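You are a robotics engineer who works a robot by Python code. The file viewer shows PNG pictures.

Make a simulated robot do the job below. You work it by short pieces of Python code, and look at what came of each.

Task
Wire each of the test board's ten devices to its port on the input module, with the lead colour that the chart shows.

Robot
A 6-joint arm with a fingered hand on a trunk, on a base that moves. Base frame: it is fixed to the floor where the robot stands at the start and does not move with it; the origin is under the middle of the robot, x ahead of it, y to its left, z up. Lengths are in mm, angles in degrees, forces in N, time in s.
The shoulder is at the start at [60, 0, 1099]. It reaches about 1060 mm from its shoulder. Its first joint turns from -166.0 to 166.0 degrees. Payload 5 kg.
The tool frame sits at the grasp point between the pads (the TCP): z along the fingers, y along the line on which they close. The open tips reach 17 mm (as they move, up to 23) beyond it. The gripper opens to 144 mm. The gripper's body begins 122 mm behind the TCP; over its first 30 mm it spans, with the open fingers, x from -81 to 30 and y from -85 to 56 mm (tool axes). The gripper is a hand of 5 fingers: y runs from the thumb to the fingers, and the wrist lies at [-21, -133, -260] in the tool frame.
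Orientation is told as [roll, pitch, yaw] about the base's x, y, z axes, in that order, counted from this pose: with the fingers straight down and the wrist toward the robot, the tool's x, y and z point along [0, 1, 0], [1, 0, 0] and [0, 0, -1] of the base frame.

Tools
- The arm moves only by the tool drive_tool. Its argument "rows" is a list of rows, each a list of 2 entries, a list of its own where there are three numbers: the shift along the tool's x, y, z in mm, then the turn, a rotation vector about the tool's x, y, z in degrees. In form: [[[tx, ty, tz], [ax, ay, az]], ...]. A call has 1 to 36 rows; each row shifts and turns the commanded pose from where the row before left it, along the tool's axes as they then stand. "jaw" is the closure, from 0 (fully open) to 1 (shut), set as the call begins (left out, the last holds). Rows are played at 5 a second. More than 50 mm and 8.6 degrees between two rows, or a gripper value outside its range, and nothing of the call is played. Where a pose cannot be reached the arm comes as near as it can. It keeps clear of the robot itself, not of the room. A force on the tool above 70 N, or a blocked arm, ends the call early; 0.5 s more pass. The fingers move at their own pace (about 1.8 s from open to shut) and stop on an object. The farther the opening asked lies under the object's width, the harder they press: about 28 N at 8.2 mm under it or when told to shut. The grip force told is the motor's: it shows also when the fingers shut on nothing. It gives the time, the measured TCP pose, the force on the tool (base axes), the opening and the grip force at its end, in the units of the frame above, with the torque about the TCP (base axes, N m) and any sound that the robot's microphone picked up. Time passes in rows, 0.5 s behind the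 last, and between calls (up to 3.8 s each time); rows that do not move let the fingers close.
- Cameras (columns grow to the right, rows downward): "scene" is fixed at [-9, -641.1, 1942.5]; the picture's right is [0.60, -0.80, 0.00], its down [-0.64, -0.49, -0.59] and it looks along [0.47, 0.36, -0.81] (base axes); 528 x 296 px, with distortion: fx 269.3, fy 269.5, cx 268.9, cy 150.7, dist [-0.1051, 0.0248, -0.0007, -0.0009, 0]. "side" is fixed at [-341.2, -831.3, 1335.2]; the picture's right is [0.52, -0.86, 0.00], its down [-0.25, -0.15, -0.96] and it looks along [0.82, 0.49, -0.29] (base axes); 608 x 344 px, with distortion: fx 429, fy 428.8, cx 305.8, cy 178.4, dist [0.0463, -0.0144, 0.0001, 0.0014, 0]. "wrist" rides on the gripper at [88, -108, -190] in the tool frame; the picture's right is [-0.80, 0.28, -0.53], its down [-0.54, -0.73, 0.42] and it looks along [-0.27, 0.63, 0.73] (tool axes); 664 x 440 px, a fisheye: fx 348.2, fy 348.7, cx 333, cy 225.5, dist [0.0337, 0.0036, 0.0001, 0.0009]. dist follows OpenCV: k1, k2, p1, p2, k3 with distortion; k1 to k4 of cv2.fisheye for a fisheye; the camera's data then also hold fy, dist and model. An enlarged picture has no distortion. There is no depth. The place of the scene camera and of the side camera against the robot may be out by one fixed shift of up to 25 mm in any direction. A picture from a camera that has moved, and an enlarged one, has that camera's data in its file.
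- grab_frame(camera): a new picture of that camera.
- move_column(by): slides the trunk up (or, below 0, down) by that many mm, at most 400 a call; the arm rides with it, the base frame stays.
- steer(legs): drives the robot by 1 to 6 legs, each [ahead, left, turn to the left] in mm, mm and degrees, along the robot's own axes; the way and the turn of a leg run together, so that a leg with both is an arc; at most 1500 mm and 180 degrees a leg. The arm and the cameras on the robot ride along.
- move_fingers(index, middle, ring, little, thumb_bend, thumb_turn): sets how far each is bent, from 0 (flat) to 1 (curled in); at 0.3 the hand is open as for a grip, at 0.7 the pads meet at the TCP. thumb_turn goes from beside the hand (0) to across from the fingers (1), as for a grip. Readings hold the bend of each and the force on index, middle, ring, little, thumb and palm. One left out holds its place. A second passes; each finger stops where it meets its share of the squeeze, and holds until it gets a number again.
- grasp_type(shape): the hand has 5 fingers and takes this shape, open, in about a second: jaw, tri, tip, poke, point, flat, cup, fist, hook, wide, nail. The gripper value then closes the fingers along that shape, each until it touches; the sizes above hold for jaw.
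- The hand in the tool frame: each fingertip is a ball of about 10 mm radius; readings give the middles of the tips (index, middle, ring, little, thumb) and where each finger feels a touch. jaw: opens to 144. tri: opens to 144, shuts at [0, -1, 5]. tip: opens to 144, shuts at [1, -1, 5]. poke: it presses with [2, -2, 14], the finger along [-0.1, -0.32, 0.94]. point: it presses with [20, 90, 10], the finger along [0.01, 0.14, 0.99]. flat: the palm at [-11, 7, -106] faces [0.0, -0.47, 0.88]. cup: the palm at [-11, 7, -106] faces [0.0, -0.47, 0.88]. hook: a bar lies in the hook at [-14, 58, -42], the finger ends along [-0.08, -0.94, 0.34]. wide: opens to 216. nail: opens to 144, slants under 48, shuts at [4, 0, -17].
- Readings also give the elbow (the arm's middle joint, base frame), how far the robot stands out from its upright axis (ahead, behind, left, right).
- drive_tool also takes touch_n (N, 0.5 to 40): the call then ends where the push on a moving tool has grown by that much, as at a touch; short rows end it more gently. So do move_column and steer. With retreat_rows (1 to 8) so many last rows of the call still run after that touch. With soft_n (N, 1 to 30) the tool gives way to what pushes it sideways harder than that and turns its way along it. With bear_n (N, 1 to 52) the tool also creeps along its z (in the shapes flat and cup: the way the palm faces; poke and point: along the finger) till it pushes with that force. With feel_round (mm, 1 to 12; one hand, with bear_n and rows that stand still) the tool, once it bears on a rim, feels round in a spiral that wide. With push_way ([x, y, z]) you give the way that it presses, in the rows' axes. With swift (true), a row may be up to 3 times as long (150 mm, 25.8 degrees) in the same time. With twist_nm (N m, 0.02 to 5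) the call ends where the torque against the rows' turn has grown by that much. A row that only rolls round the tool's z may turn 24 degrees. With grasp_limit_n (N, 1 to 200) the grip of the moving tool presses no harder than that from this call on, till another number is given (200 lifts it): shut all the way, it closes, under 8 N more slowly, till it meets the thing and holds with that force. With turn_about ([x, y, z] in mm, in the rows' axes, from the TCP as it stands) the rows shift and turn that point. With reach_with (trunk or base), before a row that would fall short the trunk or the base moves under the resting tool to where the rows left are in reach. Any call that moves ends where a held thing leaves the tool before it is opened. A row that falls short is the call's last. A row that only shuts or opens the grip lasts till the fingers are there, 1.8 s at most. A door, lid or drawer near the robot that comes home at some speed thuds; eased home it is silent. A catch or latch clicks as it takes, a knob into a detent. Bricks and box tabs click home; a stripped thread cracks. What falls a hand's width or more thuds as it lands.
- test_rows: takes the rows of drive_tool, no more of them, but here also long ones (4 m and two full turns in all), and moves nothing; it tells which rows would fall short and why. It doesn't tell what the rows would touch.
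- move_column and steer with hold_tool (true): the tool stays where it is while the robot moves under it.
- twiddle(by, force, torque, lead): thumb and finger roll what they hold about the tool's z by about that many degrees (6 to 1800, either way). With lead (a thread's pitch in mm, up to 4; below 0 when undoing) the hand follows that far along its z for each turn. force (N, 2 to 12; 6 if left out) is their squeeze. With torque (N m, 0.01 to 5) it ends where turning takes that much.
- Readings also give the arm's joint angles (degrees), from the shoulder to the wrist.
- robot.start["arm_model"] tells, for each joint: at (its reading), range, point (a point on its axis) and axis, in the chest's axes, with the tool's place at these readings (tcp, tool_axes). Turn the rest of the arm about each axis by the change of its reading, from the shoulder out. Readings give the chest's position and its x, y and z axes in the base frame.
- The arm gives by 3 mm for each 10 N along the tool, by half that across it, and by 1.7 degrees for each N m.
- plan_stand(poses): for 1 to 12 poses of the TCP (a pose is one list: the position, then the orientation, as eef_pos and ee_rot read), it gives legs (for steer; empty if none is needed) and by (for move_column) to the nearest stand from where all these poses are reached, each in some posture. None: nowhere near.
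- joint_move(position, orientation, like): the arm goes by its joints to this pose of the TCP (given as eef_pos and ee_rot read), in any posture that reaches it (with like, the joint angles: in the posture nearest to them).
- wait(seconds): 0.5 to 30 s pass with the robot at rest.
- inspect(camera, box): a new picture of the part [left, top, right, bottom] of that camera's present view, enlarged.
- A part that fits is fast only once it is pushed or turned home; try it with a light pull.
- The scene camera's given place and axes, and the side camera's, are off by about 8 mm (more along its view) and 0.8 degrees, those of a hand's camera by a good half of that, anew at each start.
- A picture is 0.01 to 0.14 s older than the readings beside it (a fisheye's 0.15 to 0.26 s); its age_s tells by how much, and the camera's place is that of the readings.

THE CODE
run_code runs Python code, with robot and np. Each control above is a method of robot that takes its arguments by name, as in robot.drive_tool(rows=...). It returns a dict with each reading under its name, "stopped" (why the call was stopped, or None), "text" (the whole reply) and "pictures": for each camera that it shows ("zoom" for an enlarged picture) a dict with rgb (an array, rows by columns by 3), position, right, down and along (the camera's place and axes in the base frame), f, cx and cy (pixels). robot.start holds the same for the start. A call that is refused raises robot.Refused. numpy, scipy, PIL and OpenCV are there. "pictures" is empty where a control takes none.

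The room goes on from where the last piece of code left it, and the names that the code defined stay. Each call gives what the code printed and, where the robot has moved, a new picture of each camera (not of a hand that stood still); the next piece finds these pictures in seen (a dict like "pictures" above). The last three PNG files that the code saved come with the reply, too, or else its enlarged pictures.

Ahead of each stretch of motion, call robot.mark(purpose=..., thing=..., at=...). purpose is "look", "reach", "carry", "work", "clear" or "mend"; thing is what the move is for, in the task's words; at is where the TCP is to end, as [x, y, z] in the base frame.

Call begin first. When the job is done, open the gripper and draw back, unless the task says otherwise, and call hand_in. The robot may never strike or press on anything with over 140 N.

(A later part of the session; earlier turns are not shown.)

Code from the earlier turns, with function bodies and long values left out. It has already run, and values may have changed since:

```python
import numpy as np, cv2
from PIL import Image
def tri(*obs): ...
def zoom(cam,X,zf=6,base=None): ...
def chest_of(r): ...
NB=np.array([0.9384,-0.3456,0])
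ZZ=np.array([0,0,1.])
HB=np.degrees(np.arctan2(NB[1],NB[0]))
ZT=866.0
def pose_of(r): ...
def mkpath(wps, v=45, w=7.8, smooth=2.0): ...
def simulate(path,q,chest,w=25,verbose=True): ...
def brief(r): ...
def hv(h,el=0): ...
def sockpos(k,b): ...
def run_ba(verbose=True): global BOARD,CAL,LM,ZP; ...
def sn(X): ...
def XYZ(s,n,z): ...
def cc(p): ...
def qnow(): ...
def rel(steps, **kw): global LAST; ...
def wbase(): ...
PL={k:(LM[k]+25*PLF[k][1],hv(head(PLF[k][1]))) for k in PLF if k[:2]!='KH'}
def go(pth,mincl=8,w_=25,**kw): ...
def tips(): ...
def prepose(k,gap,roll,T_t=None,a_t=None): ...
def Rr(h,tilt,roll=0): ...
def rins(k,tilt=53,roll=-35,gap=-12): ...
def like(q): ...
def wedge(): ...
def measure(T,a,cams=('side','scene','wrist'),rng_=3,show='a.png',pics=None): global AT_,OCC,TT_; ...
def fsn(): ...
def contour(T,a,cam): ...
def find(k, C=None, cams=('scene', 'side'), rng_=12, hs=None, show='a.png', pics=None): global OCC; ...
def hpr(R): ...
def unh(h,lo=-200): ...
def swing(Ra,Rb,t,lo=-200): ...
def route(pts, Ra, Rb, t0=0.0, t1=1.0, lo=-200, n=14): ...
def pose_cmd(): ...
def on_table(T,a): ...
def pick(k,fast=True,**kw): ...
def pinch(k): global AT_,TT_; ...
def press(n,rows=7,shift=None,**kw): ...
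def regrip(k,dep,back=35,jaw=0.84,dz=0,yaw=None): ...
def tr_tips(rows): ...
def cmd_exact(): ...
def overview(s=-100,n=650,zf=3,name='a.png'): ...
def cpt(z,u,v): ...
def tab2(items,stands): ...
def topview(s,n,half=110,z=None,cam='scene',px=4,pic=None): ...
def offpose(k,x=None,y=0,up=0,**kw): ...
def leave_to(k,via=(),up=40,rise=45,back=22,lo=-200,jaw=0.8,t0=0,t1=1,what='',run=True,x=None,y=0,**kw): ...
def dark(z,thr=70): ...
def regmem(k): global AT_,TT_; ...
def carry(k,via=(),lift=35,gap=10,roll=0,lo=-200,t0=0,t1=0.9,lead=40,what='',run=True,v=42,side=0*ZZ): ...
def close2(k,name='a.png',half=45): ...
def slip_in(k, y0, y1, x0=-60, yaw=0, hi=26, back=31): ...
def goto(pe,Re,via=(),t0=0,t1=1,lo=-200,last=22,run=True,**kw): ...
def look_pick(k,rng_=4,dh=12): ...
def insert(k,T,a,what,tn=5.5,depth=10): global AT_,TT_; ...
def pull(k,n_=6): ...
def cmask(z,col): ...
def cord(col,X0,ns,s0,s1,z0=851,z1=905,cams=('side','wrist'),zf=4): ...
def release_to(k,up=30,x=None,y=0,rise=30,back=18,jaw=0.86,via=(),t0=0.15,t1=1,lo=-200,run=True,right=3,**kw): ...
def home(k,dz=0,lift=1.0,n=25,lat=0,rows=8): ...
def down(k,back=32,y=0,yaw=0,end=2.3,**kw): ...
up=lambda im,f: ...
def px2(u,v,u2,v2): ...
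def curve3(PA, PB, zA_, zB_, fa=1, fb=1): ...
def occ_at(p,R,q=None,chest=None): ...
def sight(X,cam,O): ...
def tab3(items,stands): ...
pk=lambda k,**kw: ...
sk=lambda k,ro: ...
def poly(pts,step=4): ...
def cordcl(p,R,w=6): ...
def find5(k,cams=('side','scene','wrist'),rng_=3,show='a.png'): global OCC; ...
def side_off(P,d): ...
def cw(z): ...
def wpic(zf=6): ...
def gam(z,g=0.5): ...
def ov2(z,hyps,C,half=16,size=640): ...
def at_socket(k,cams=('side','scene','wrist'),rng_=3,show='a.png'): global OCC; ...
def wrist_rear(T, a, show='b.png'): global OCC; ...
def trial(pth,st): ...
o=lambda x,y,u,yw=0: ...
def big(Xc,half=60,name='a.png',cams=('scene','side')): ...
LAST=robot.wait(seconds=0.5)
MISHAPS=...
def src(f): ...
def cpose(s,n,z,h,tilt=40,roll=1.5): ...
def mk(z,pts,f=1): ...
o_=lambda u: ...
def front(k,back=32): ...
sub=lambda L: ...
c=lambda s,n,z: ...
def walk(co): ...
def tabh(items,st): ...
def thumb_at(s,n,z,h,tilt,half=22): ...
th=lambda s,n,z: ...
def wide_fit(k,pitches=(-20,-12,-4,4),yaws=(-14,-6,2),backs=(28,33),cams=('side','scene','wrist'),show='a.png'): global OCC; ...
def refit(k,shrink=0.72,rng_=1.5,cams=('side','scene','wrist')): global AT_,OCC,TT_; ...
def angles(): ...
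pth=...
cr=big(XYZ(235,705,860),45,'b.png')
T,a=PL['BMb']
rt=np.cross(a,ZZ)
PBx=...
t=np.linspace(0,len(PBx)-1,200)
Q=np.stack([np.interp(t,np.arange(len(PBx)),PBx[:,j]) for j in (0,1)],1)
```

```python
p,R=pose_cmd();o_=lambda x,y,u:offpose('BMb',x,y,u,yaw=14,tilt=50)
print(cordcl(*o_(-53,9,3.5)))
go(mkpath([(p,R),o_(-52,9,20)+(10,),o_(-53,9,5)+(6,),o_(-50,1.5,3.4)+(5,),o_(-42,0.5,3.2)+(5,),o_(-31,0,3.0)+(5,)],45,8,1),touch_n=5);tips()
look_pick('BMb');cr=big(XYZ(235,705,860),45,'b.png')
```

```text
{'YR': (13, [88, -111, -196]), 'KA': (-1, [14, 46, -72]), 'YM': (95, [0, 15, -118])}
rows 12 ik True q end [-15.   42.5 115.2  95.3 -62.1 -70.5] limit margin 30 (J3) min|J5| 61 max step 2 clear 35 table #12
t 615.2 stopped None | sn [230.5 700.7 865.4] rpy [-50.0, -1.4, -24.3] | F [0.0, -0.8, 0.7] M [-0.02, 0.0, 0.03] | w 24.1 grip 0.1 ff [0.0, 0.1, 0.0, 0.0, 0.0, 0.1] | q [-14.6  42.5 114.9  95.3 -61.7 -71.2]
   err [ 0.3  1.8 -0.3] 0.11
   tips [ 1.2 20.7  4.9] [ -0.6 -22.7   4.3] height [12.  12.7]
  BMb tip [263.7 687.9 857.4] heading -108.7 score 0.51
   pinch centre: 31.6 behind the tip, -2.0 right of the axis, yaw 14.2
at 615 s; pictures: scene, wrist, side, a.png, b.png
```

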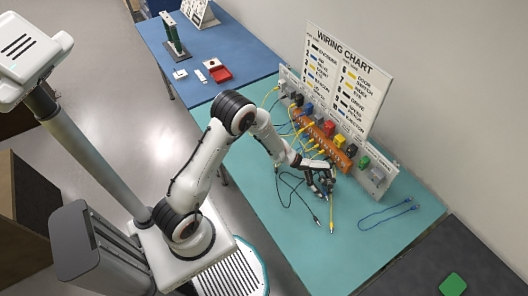

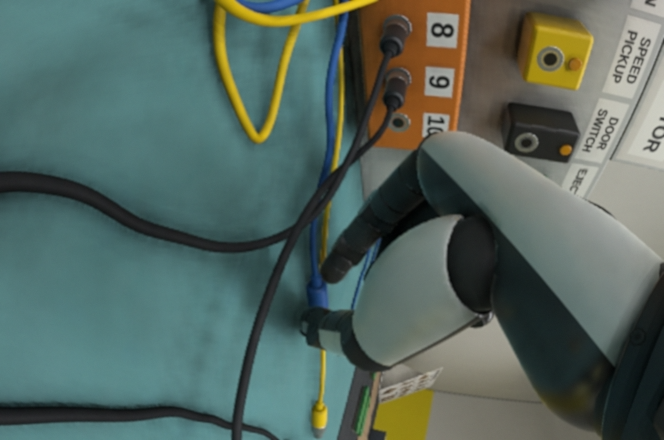

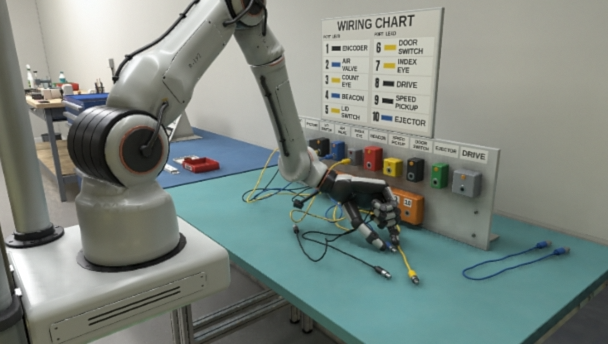

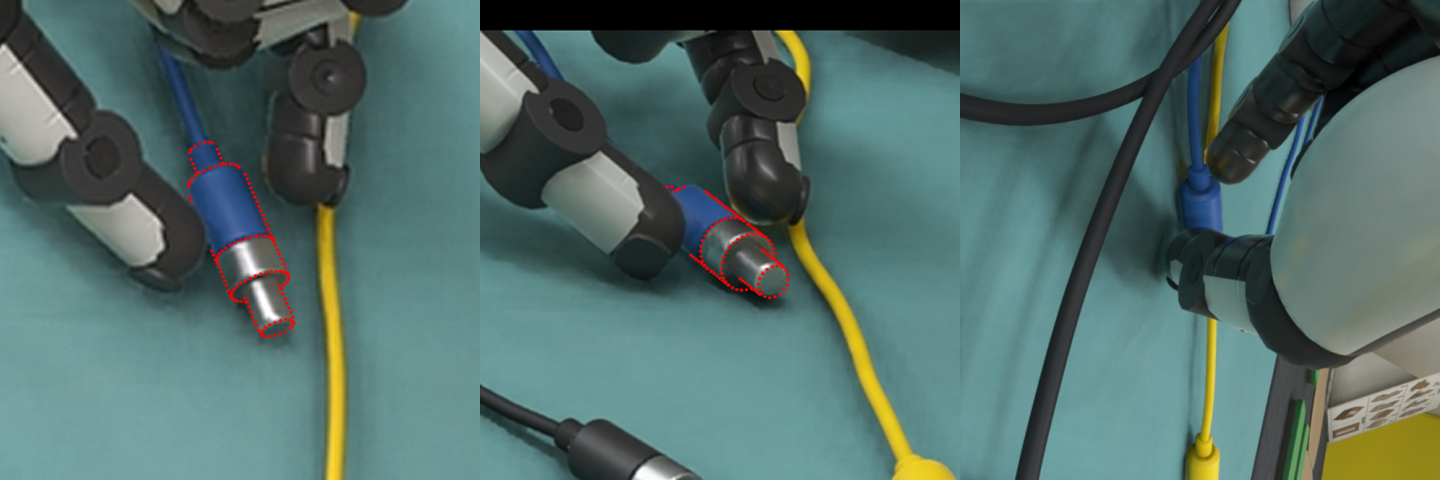

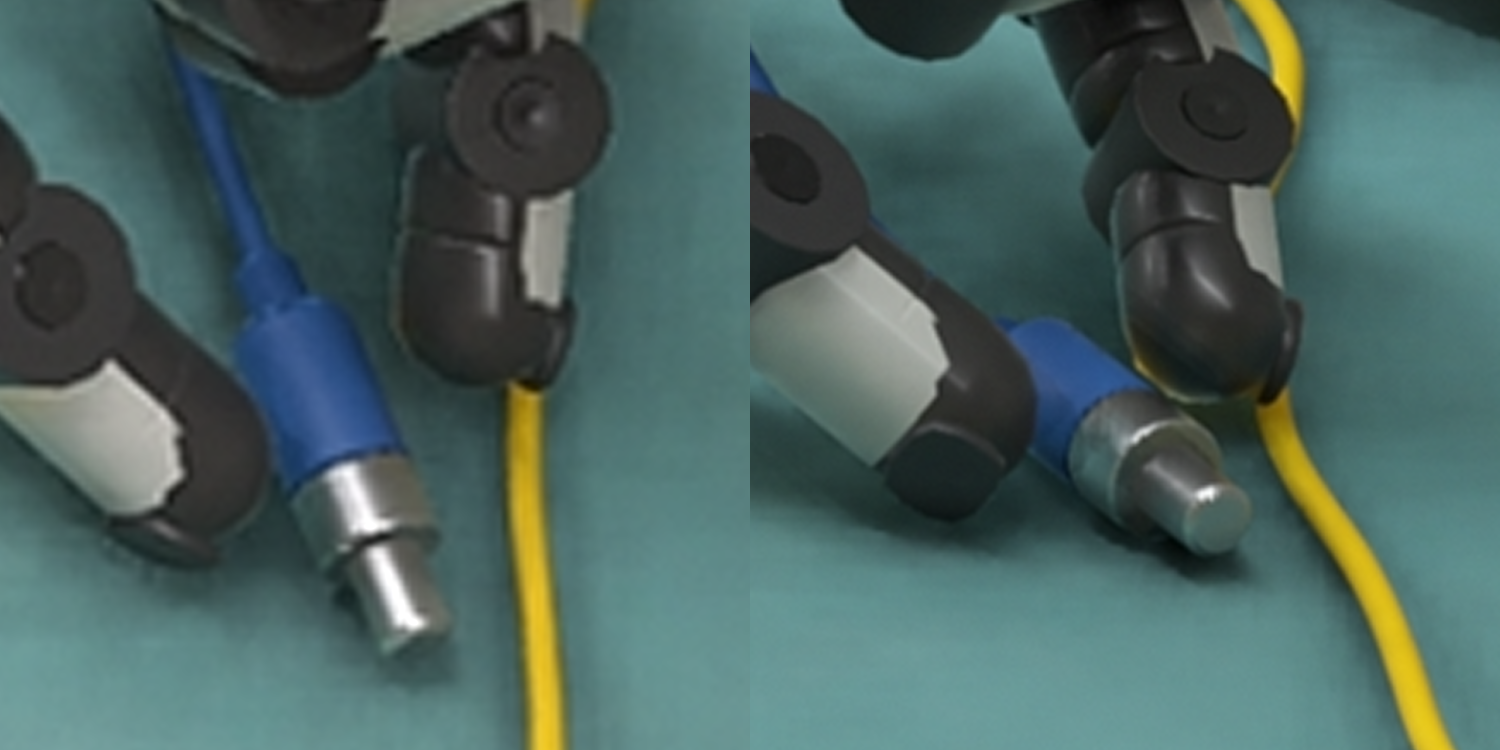

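```python
T,a=PL['BMb'];rel([2.5*np.cross(a,ZZ)-0.5*ZZ])
ok=pinch('BMb');print(ok,angles())
look_pick('BMb');regmem('BMb')
p,R=pose_cmd();pe,Re=prepose('D6',11,5)
R1=Rr(HB-100,50,1.5)
wps=[(p,R),(p+[0,0,10],R,8),(cpose(255,690,885,-97,50)[0],Rr(HB-97,50,1.5),16),(cpose(312,672,905,-100,50)[0],R1,20)]+route([cpose(312,672,905,-100,50)[0],XYZ(285,700,975),XYZ(165,735,1020),pe-32*NB+[0,0,6]],R1,Re,0.0,0.85)[1:]+[(pe,Re,16)]
pth=mkpath(wps,36,8,2);simulate(pth,qnow(),chest_of(LAST),12);print(len(pth))
print([min(v[0] for v in cordcl(*x).values()) for x in pth])
```

```text
t 615.7 stopped None | sn [229.9 697.9 865.1] rpy [-50.0, -1.5, -24.3] | F [-0.2, 0.0, 0.2] M [0.02, -0.03, -0.01] | w 24.1 grip 0.0 ff [0.1, 0.0, 0.2, 0.0, 0.0, 0.0] | q [-14.8  42.4 115.4  95.2 -61.9 -70.6]
t 618.1 stopped None | sn [229.4 698.4 865.9] rpy [-50.2, -1.6, -24.4] | F [-1.2, -1.9, 7.2] M [-0.08, -0.01, 0.02] | w 11.1 grip 5.4 ff [9.6, 0.0, 0.0, 0.0, 4.9, 0.0] | q [-14.9  42.8 115.1  95.3 -62.3 -70.4]
   touch [[4.3, 11.5, 11.5], None, None, None, [1.3, -9.3, 7.6]]
   tips [ 1.5 12.8  4.4] [ -0.8 -17.1   3.6] height [12.4 13.9]
   touch-tip [ 2.8 -1.3  7.1] [2.1 7.8 4. ] tips apart 30.0
True [79.0, 28.2]
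  BMb tip [264.5 689.1 857.4] heading -101.0 score 0.52
   pinch centre: 32.2 behind the tip, -2.5 right of the axis, yaw 6.3
   in hand [-16.4  -6.6  32.8] [-0.6 -0.1  0.8]
rows 26 ik True q end [  6.   27.3 113.8 -68.5 -58.2   0.3] limit margin 10 (J3) min|J5| 38 max step 16 clear 31 table #12
27
[7, 8, 14, 26, 40, 56, 73, 89, 100, 107, 117, 123, 120, 117, 114, 112, 111, 112, 114, 115, 103, 87, 64, 42, 34, 32, 31]
at 618 s; pictures: scene, wrist, side, a.png
```

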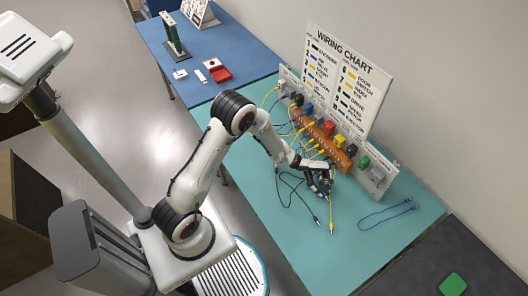

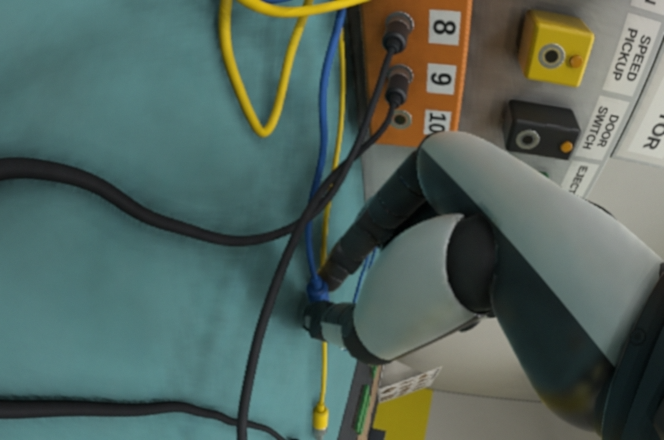

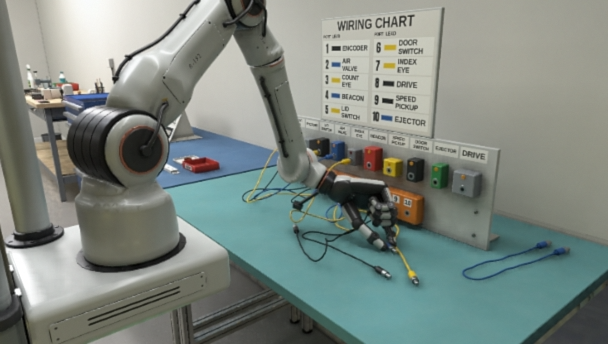

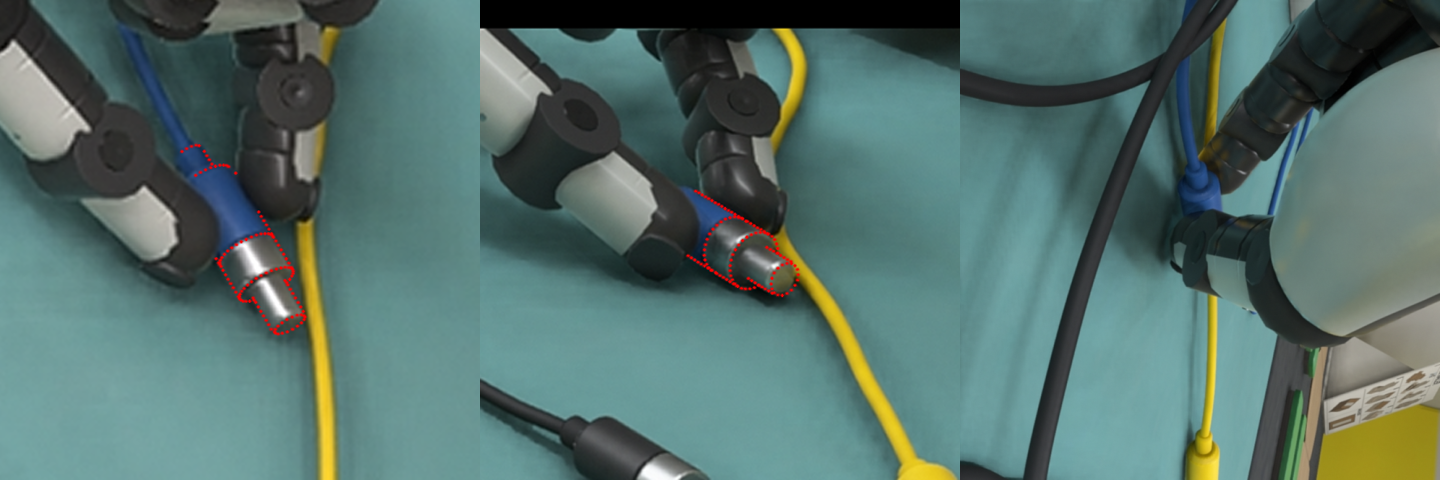

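```python
robot.mark(purpose='carry',thing='blue lead (port 4) plug to the beacon',at=prepose('D6',-12,5)[0].round().tolist())
pth=mkpath([(p,R),(p+[0,0,10],R,7),cpose(255,690,884,-97,50)+(14,),cpose(312,674,912,-98,50)+(18,)],36,8,2)
go(pth,w_=12,grasp_limit_n=14);wedge();print(fsn(),angles())
zA,zB=overview(120,710,3.6,'a.png')
```

```text
rows 10 ik True q end [ -6.3  33.2 121.9  91.3 -58.9 -74.2] limit margin 25 (J3) min|J5| 59 max step 2 clear 31 table #12
t 620.4 stopped None | sn [311.6 673.6 916.8] rpy [-50.0, -1.1, -27.7] | F [0.6, 0.0, 0.1] M [0.01, -0.04, 0.0] | w 9.5 grip 14.2 ff [12.3, 0.0, 0.0, 0.0, 12.2, 0.0] | q [ -5.7  32.8 122.1  90.9 -58.2 -74.9]
   err [ 3.4 -1.4  1.2] 0.41
   touch [[3.3, 5.6, 5.9], None, None, None, [1.2, -9.0, 5.8]]
   touch-tip [ 1.2 -6.7  1.2] [2.  8.1 2.2] tips apart 29.6
[-0.2  0.6  0.1] [14.2, 20.0]
at 620 s; pictures: scene, wrist, side, a.png
```

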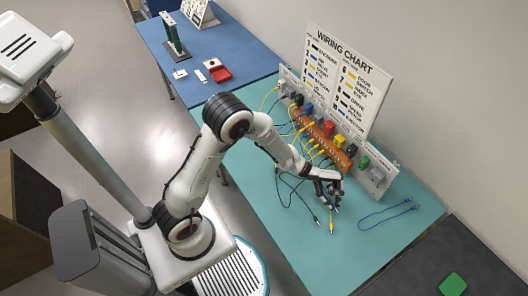

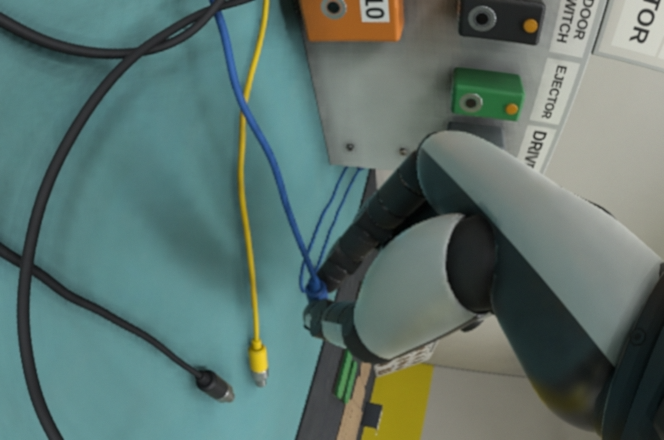

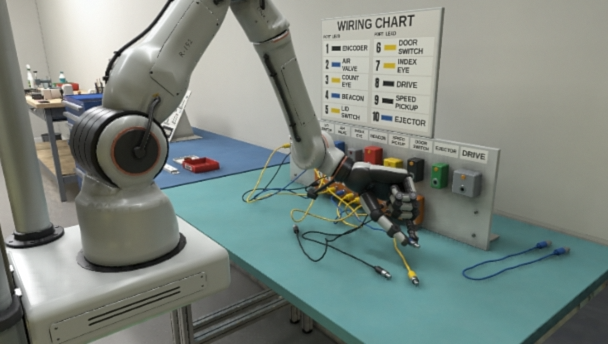

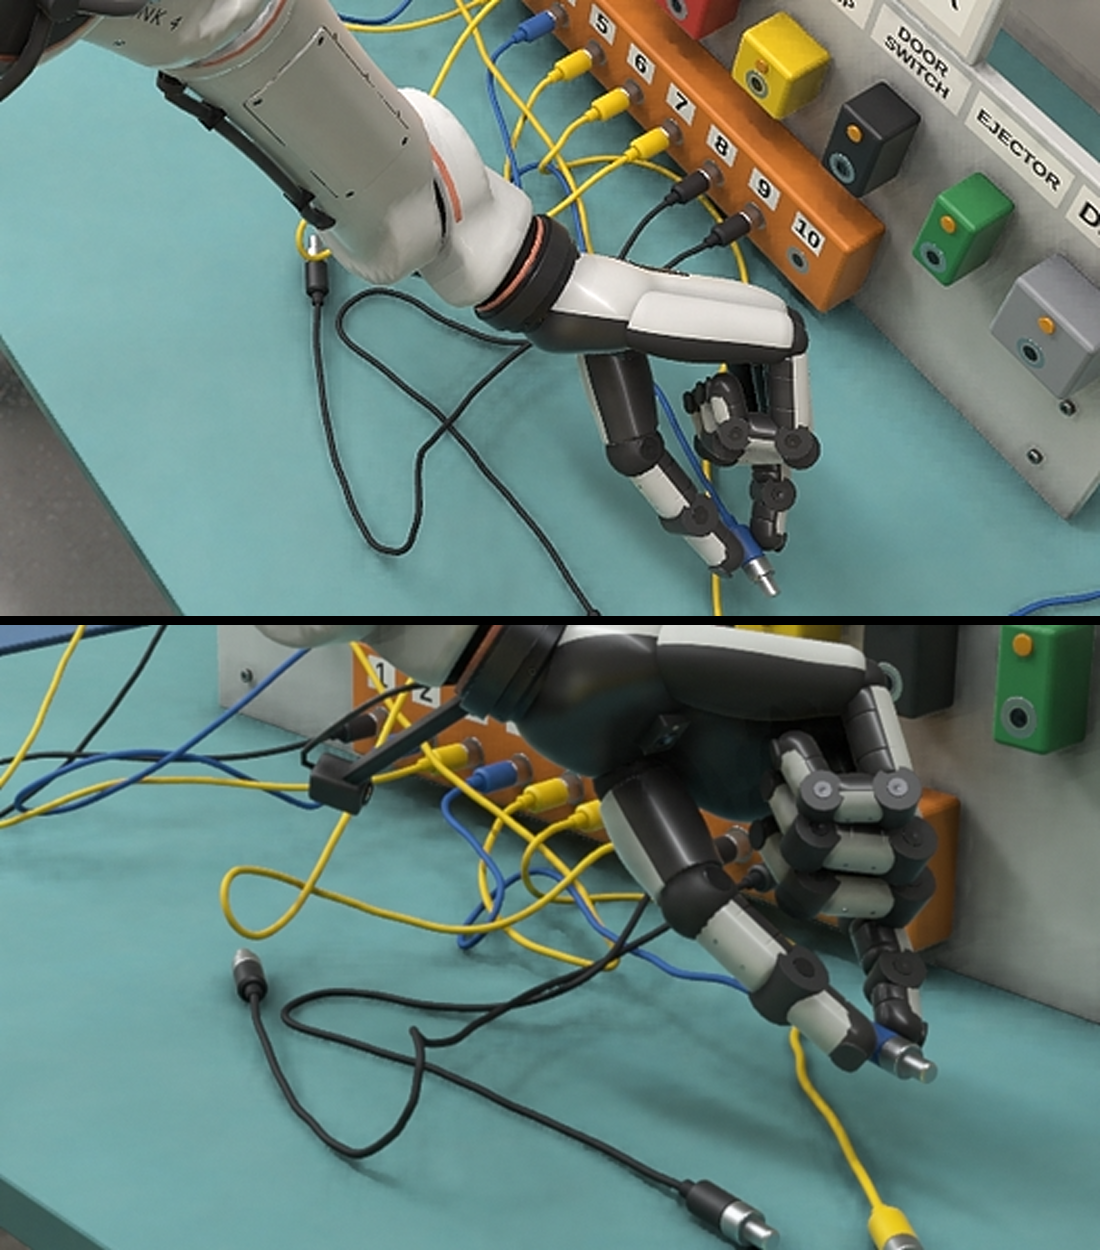

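```python
p,R=pose_of(LAST);f=np.array(LAST['fingertips']);mid=p+R@((f[0]+f[4])/2);a0=hv(HB+hpr(R)[0]-2,-3)
T,a=measure(mid-3*ZZ+32*a0,a0,cams=('side','scene'),rng_=3,show='b.png')
p,R=pose_cmd();pe,Re=prepose('D6',11,5)
wps=route([p,XYZ(285,700,975),XYZ(165,735,1020),pe-32*NB+[0,0,6]],R,Re,0.0,0.85)+[(pe,Re,16)]
pth=mkpath(wps,34,8,2)
go(pth,w_=12);wedge();print(fsn(),angles())
T,a=at_socket('D6',rng_=4)
zA,zB=overview(100,720,3.4,'c.png')
```

```text
in hand: tip [-14.4  -5.1  32.1] tilt 51.3 yaw -1.3 pinch 31.3 behind tip, axis off pinch [ 4.5 -2.   3.6] [0.43, 0.44] [111, 117]
rows 19 ik True q end [  4.   25.7 117.  -61.4 -53.6  -5.2] limit margin 10 (J3) min|J5| 37 max step 16 clear 52 devices #6
t 624.5 stopped None | sn [  33.6  787.5 1010.3] rpy [-51.5, -4.9, 71.4] | F [0.1, 0.4, 0.6] M [-0.04, 0.03, 0.01] | w 10.2 grip 14.1 ff [12.2, 0.0, 0.0, 0.0, 12.4, 0.0] | q [  4.1  25.6 116.9 -61.4 -53.6  -5.2]
   err [0.1 1.  1.1] 0.19
   touch [[2.7, 4.1, 5.8], None, None, None, [2.9, -8.2, 5.4]]
   touch-tip [ 0.6 -8.2  1.1] [2.9 7.7 1.6] tips apart 28.3
[-0.4 -0.   0.6] [8.0, 23.0]
   sockets side [('D6', [0.2, 0.0], 0.95), ('D7', [0.1, -0.0], 0.95)]
   sockets scene [('D6', [-0.4, 0.1], 0.85), ('D7', [0.1, 0.3], 0.76), ('D8', [0.2, 0.7], 0.47)]
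   in hand: tip [-15.   -1.   30.9] tilt 50.1 yaw -0.8 pinch 30.8 behind tip, axis off pinch [3.6 1.2 3.1] [0.44, 0.62, 0.48] [56, 33, 76]
   tip minus socket (s,n,z) [ -3.8 -10.6   2.8] axis: right -0.3 up 1.3 deg
at 627 s; pictures: scene, wrist, side, b.png, a.png, c.png
```

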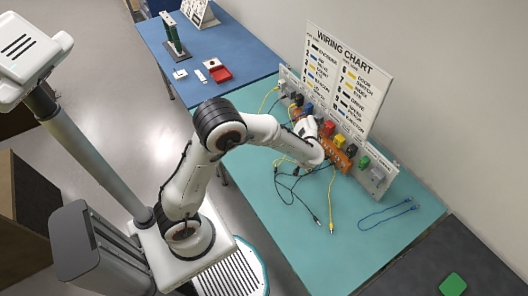

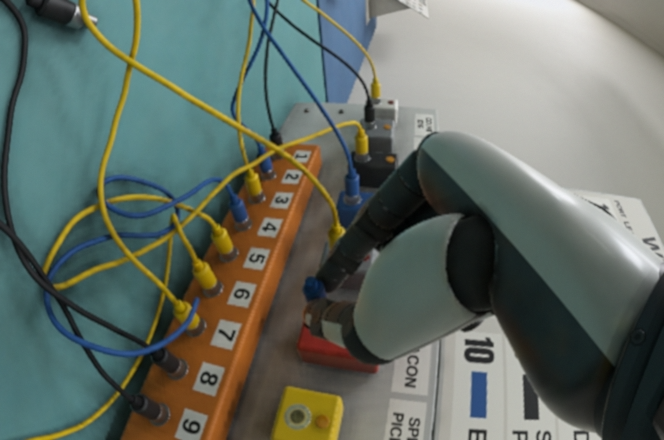

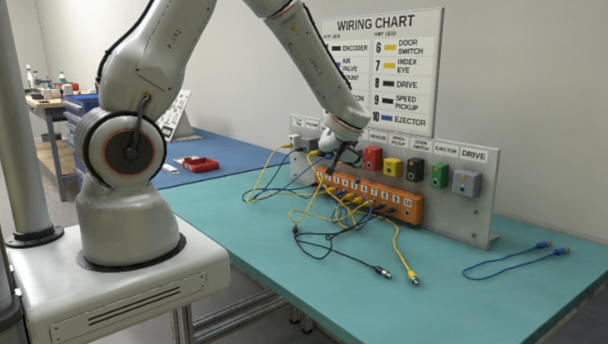

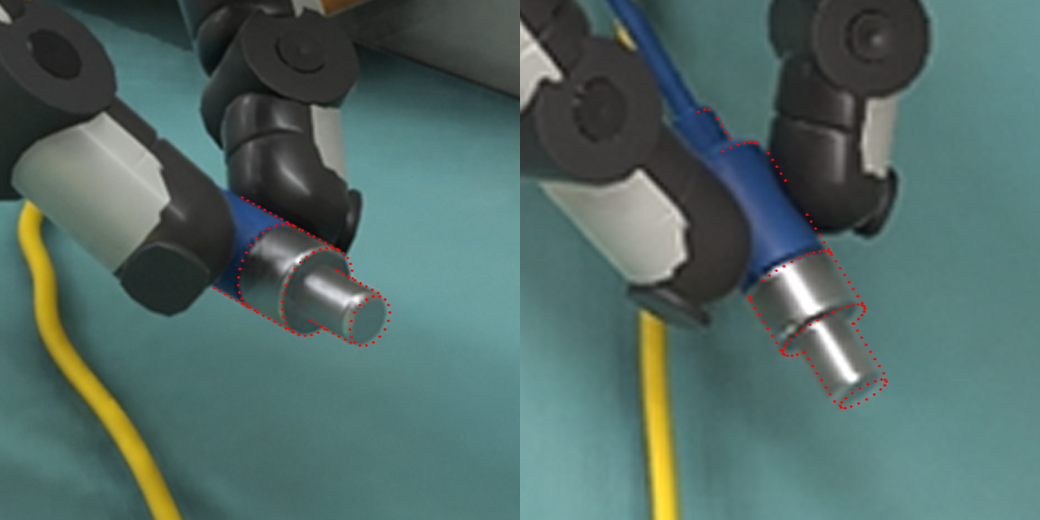

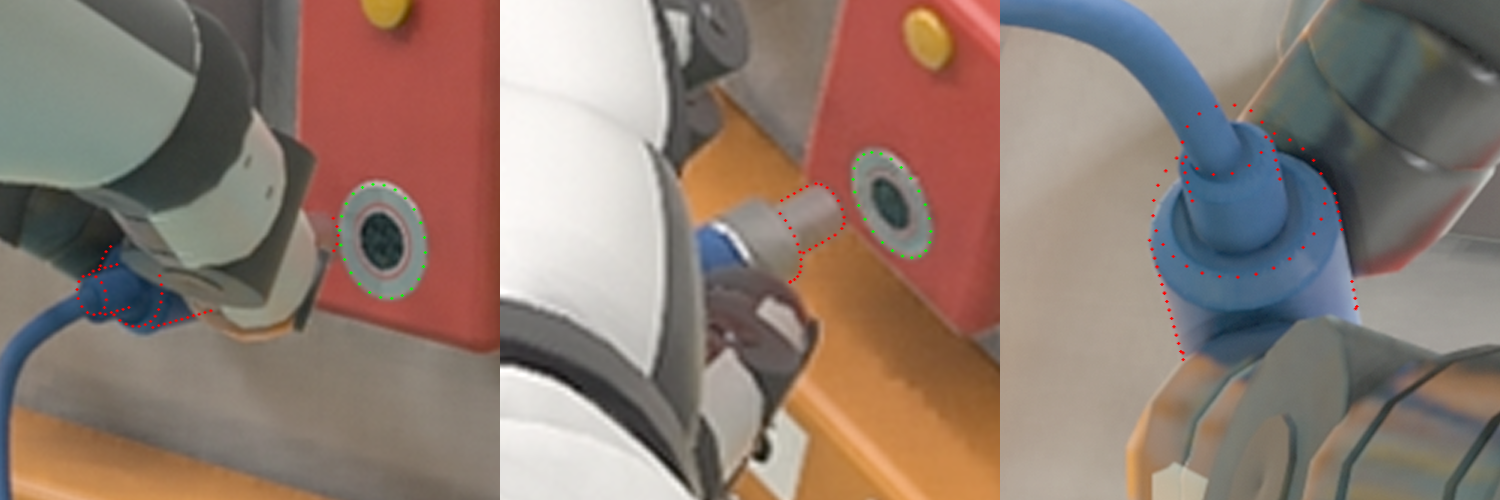

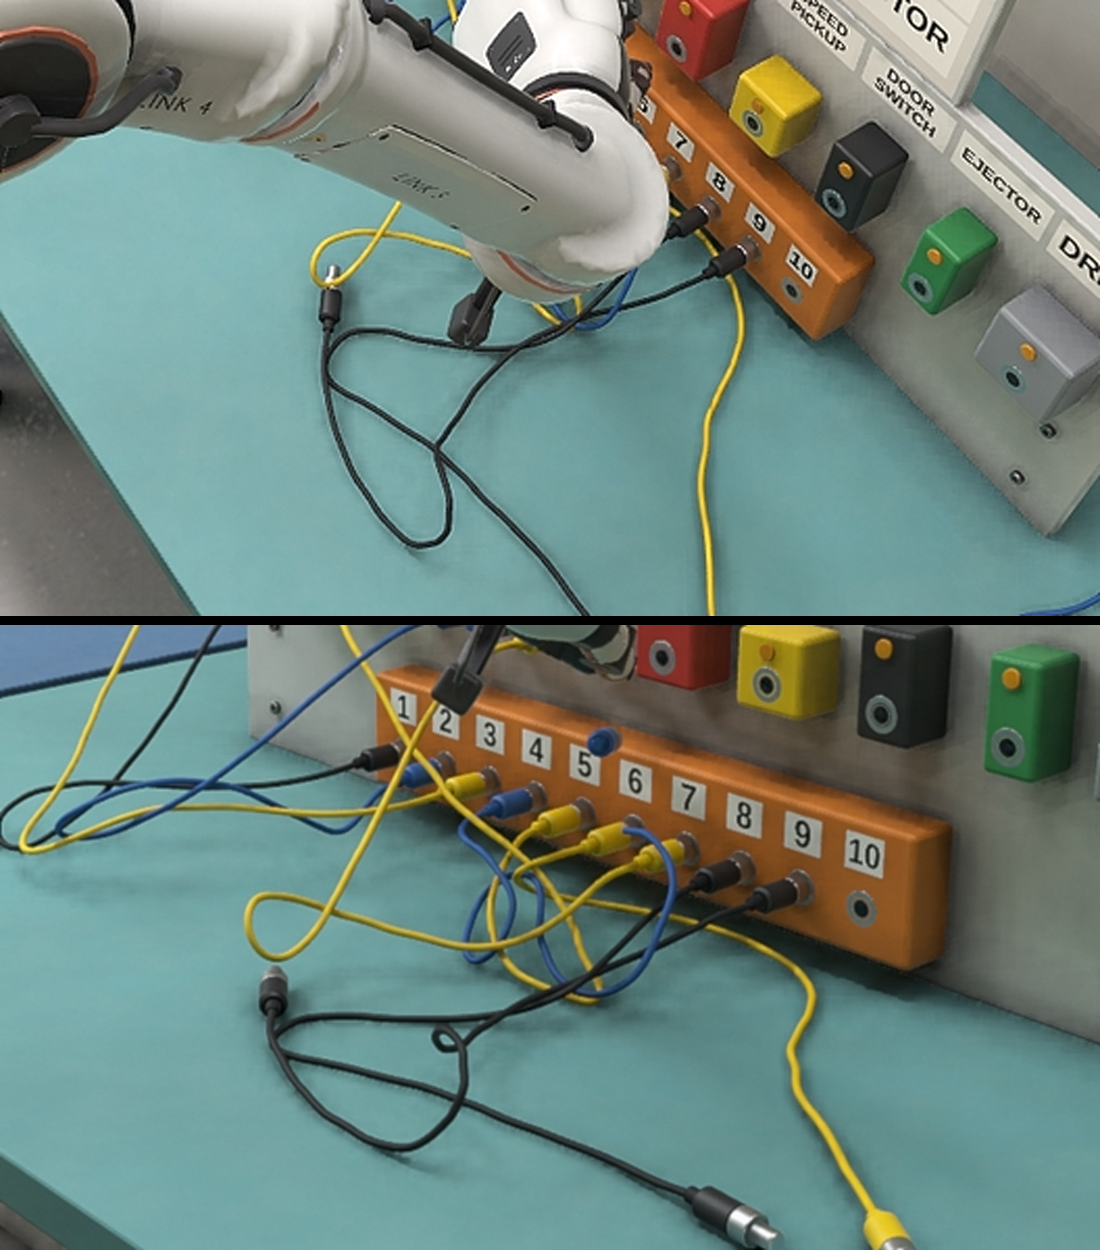

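```python
MISHAPS.append('blue plug BMb slipped from the pinch in front of the beacon and fell ~14 cm')
LAST=robot.wait(seconds=1.0);brief(LAST);print(LAST['text'][-600:])
zA,zB=overview(70,740,4.5,'a.png')
Image.fromarray(zoom('wrist',XYZ(70,760,880),1.6,wbase())['rgb']).resize((1000,1000)).save('b.png')
```

```text
t 629.2 stopped None | sn [  33.7  787.5 1009.9] rpy [-51.7, -5.0, 71.4] | F [1.0, 0.4, -0.2] M [0.01, 0.0, -0.01] | w 0.0 grip 14.3 ff [0.1, 0.0, 0.0, 0.0, 0.1, 0.0] | q [  4.1  25.7 117.  -61.1 -53.7  -5.4]
 [0.01, 0.0, -0.01]
width: 0.0
grip_force: 14.3
shape: tip
bend: [0.68, 0.99, 1.0, 1.0, 0.7, 1.0]
finger forces: [0.1, 0.0, 0.0, 0.0, 0.1, 0.0]
fingertips: [[2.9, 6.1, 5.6], [-11.8, -3.6, -79.8], [-36.6, -7.4, -90.3], [-51.8, -7.5, -98.8], [-1.3, -9.4, 3.9]]
joint angles: [4.1, 25.7, 0.0, 117.0, -61.1, -53.7, -5.4]
elbow: [227.9, -308.3, 1479.4]
trunk travel left (down, up): [-586.0, 4.0]
robot x, y, heading: [0.8, -205.2, -19.7]
stands out: [740.0, 319.0, 319.0, 319.0]
chest position: [1.2, -209.9, 1176.6]
chest axes: [[0.9416, -0.3366, -0.0012], [0.3366, 0.9417, -0.0005], [0.0012, 0.0, 1.0]]
at 629 s; pictures: scene, wrist, side, a.png, b.png
```

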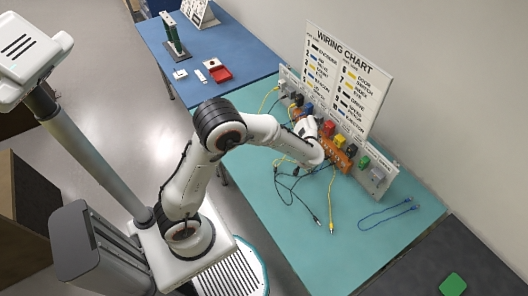

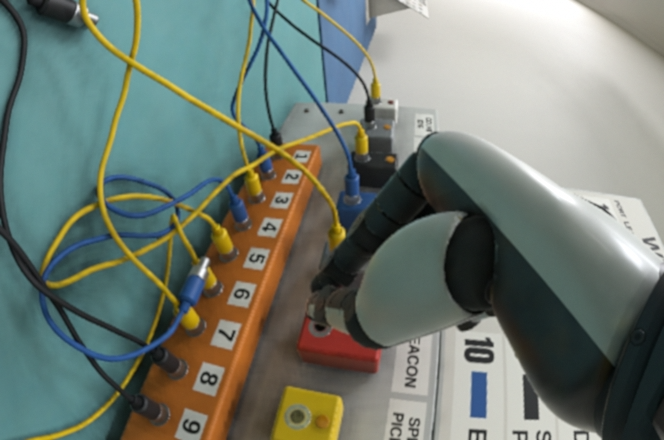

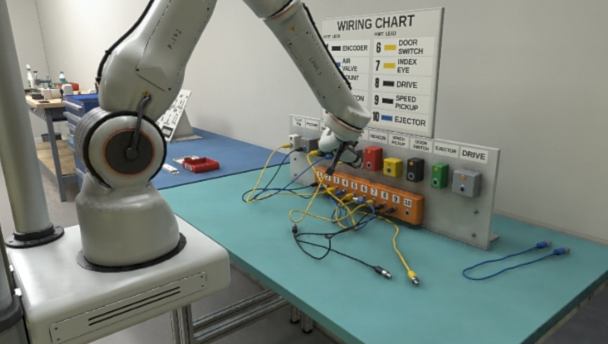

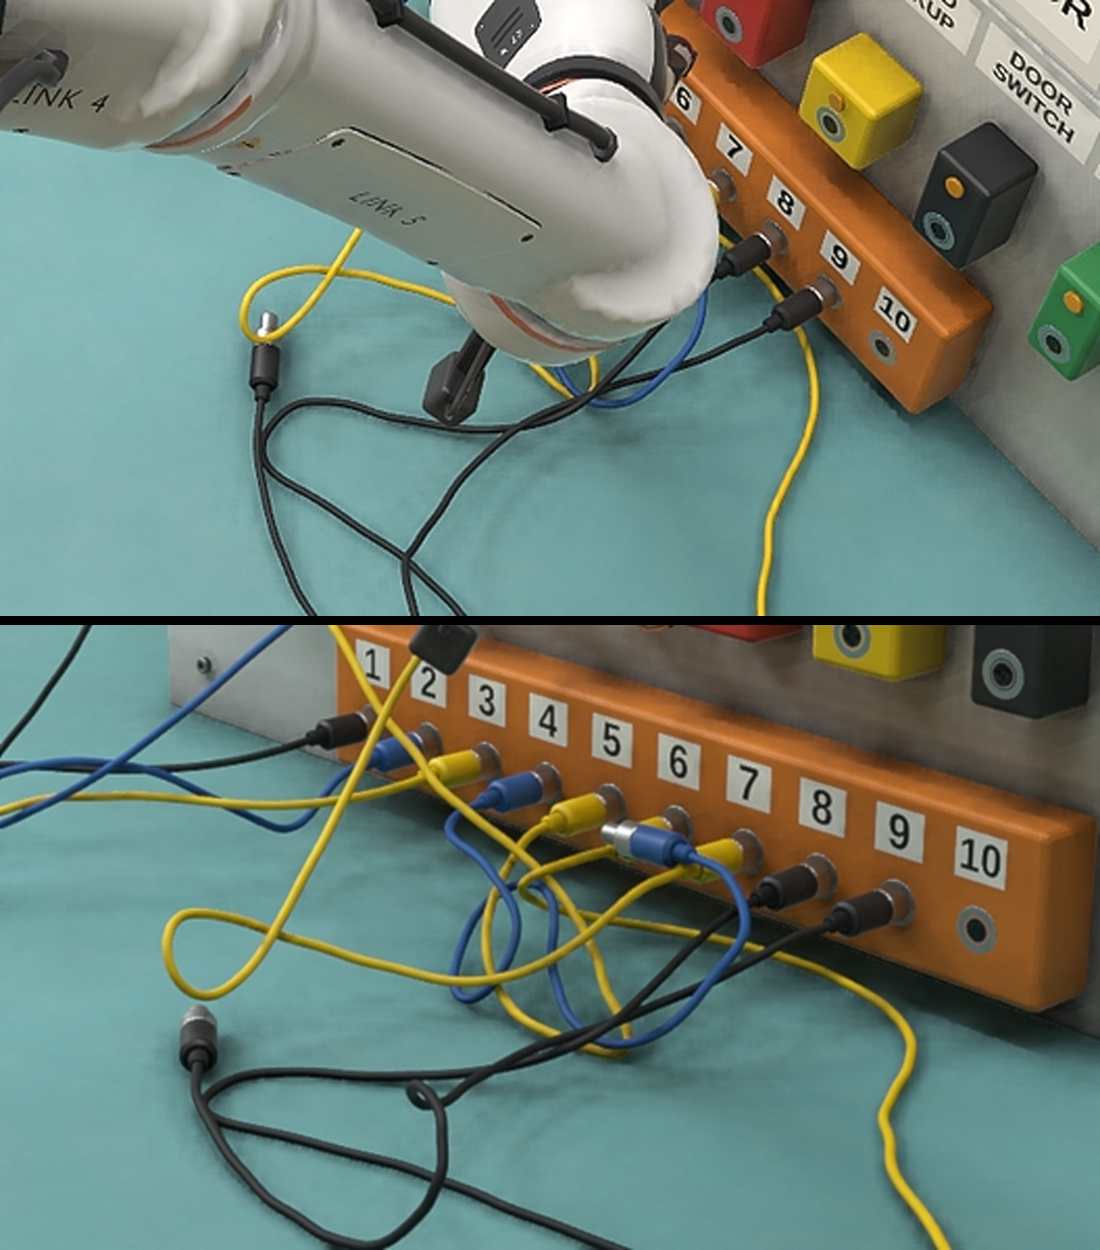

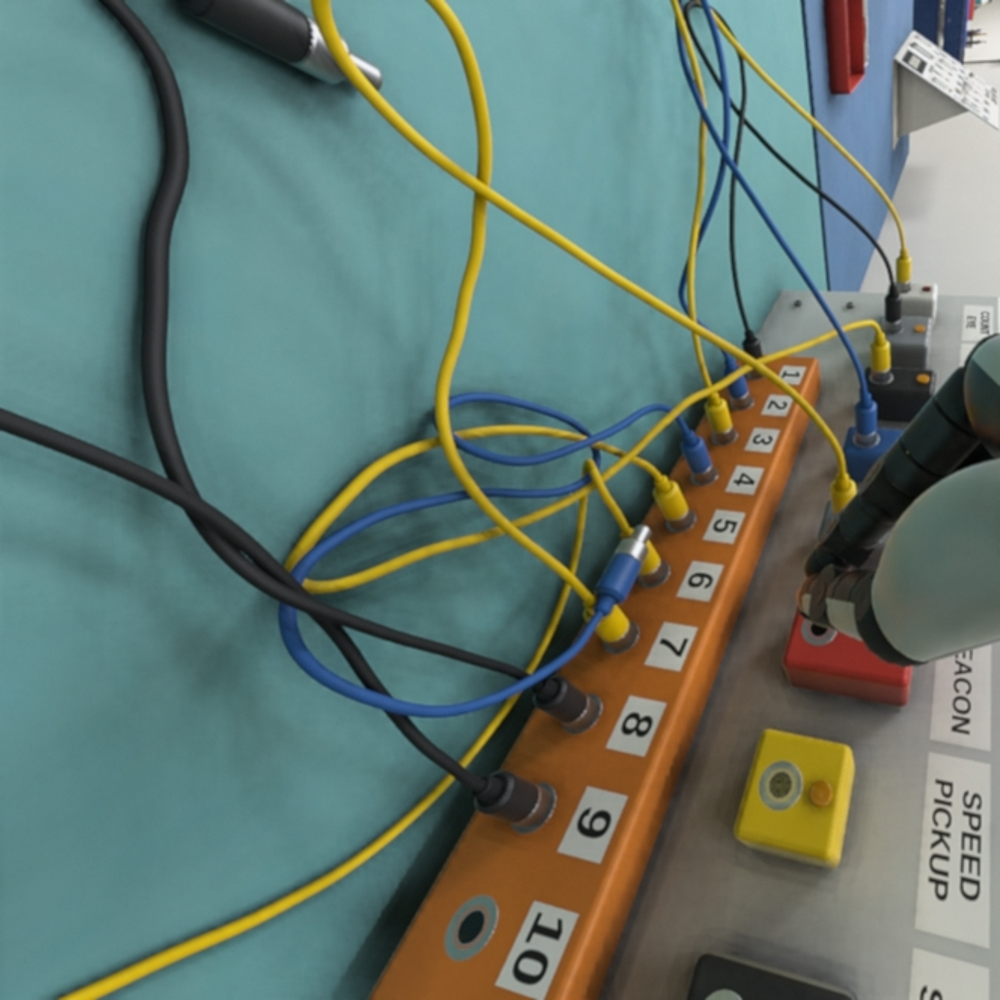

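```python
zs=big(XYZ(50,780,905),80,'a.png')
zo=overview(170,700,3,'b.png')
z=wpic();Image.fromarray(gam(z,0.7)['rgb']).save('c.png')
```

```text
at 629 s; pictures: a.png, b.png, c.png
```

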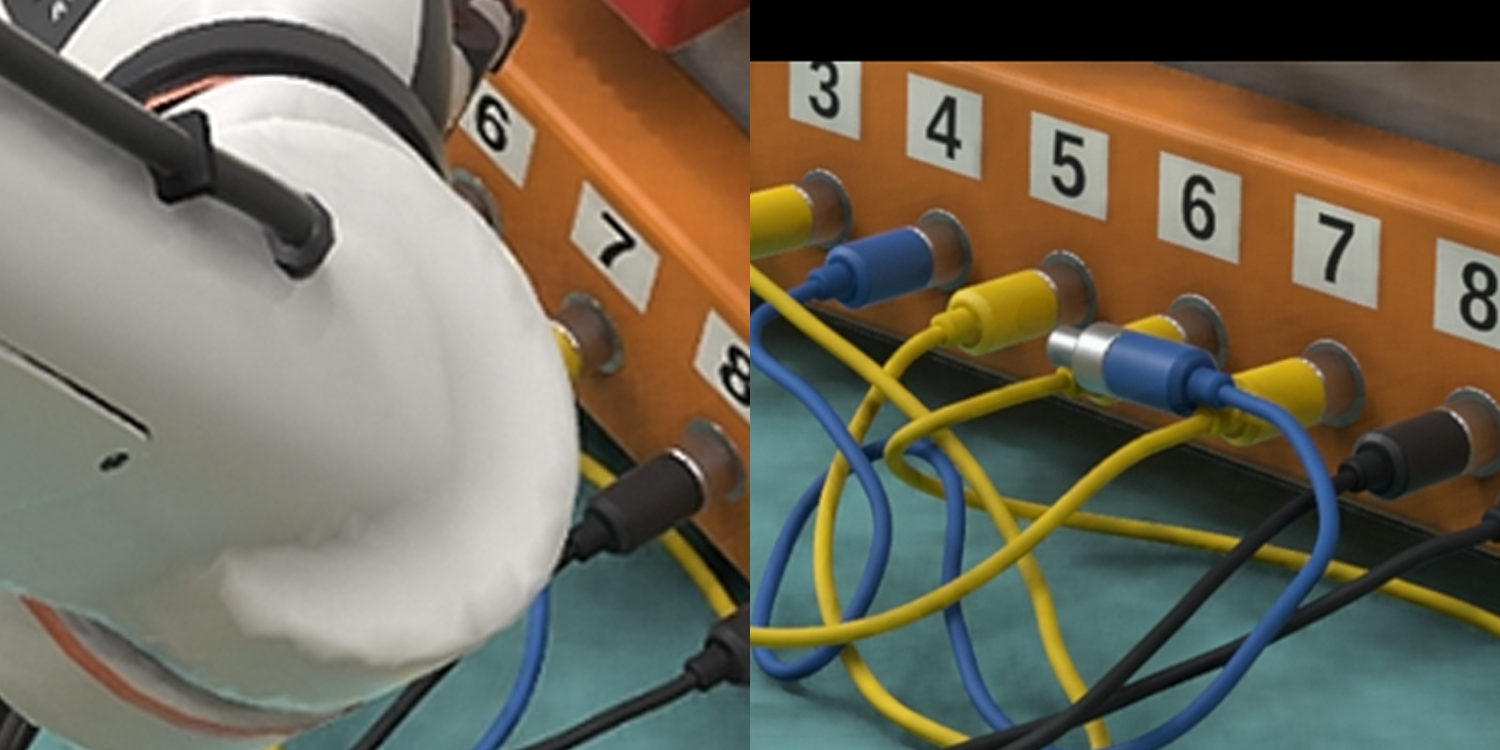

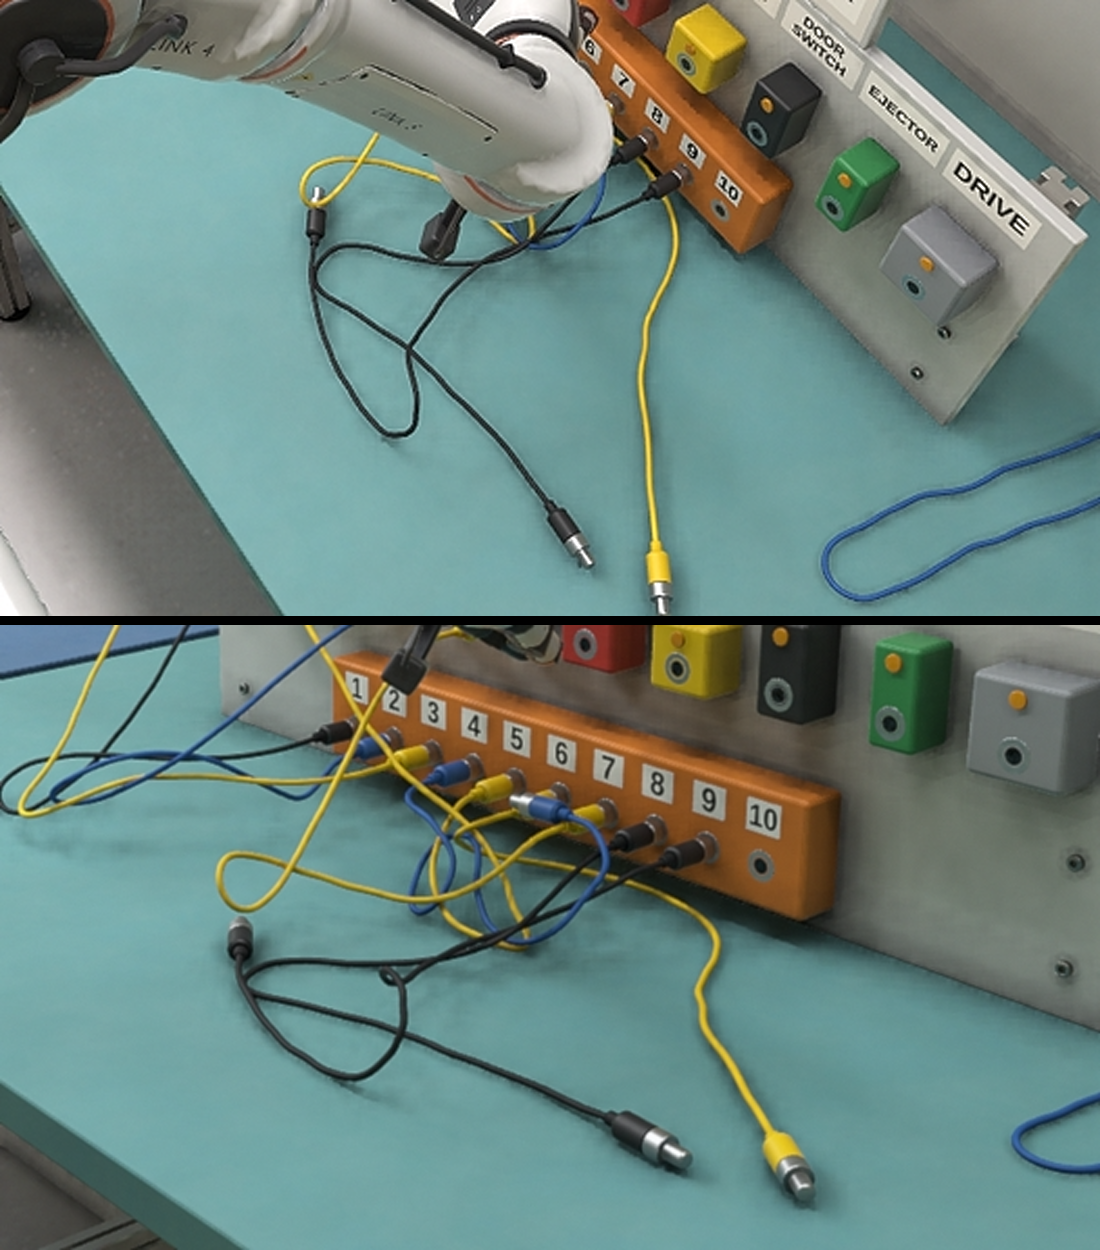

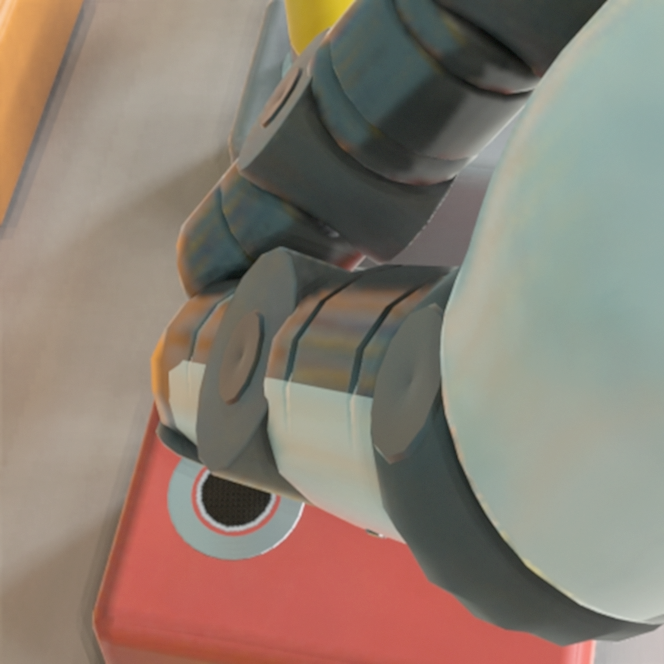

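```python
wb=wbase()
zw=cc(zoom('wrist',XYZ(45,775,908),3,wb))
Image.fromarray(gam(zw,0.7)['rgb']).resize((1100,int(1100*zw['rgb'].shape[0]/zw['rgb'].shape[1]))).save('b.png')
zsd=zs[1]
print(zw['rgb'].shape)
```

```text
(664, 664, 3)
at 629 s; pictures: b.png
```

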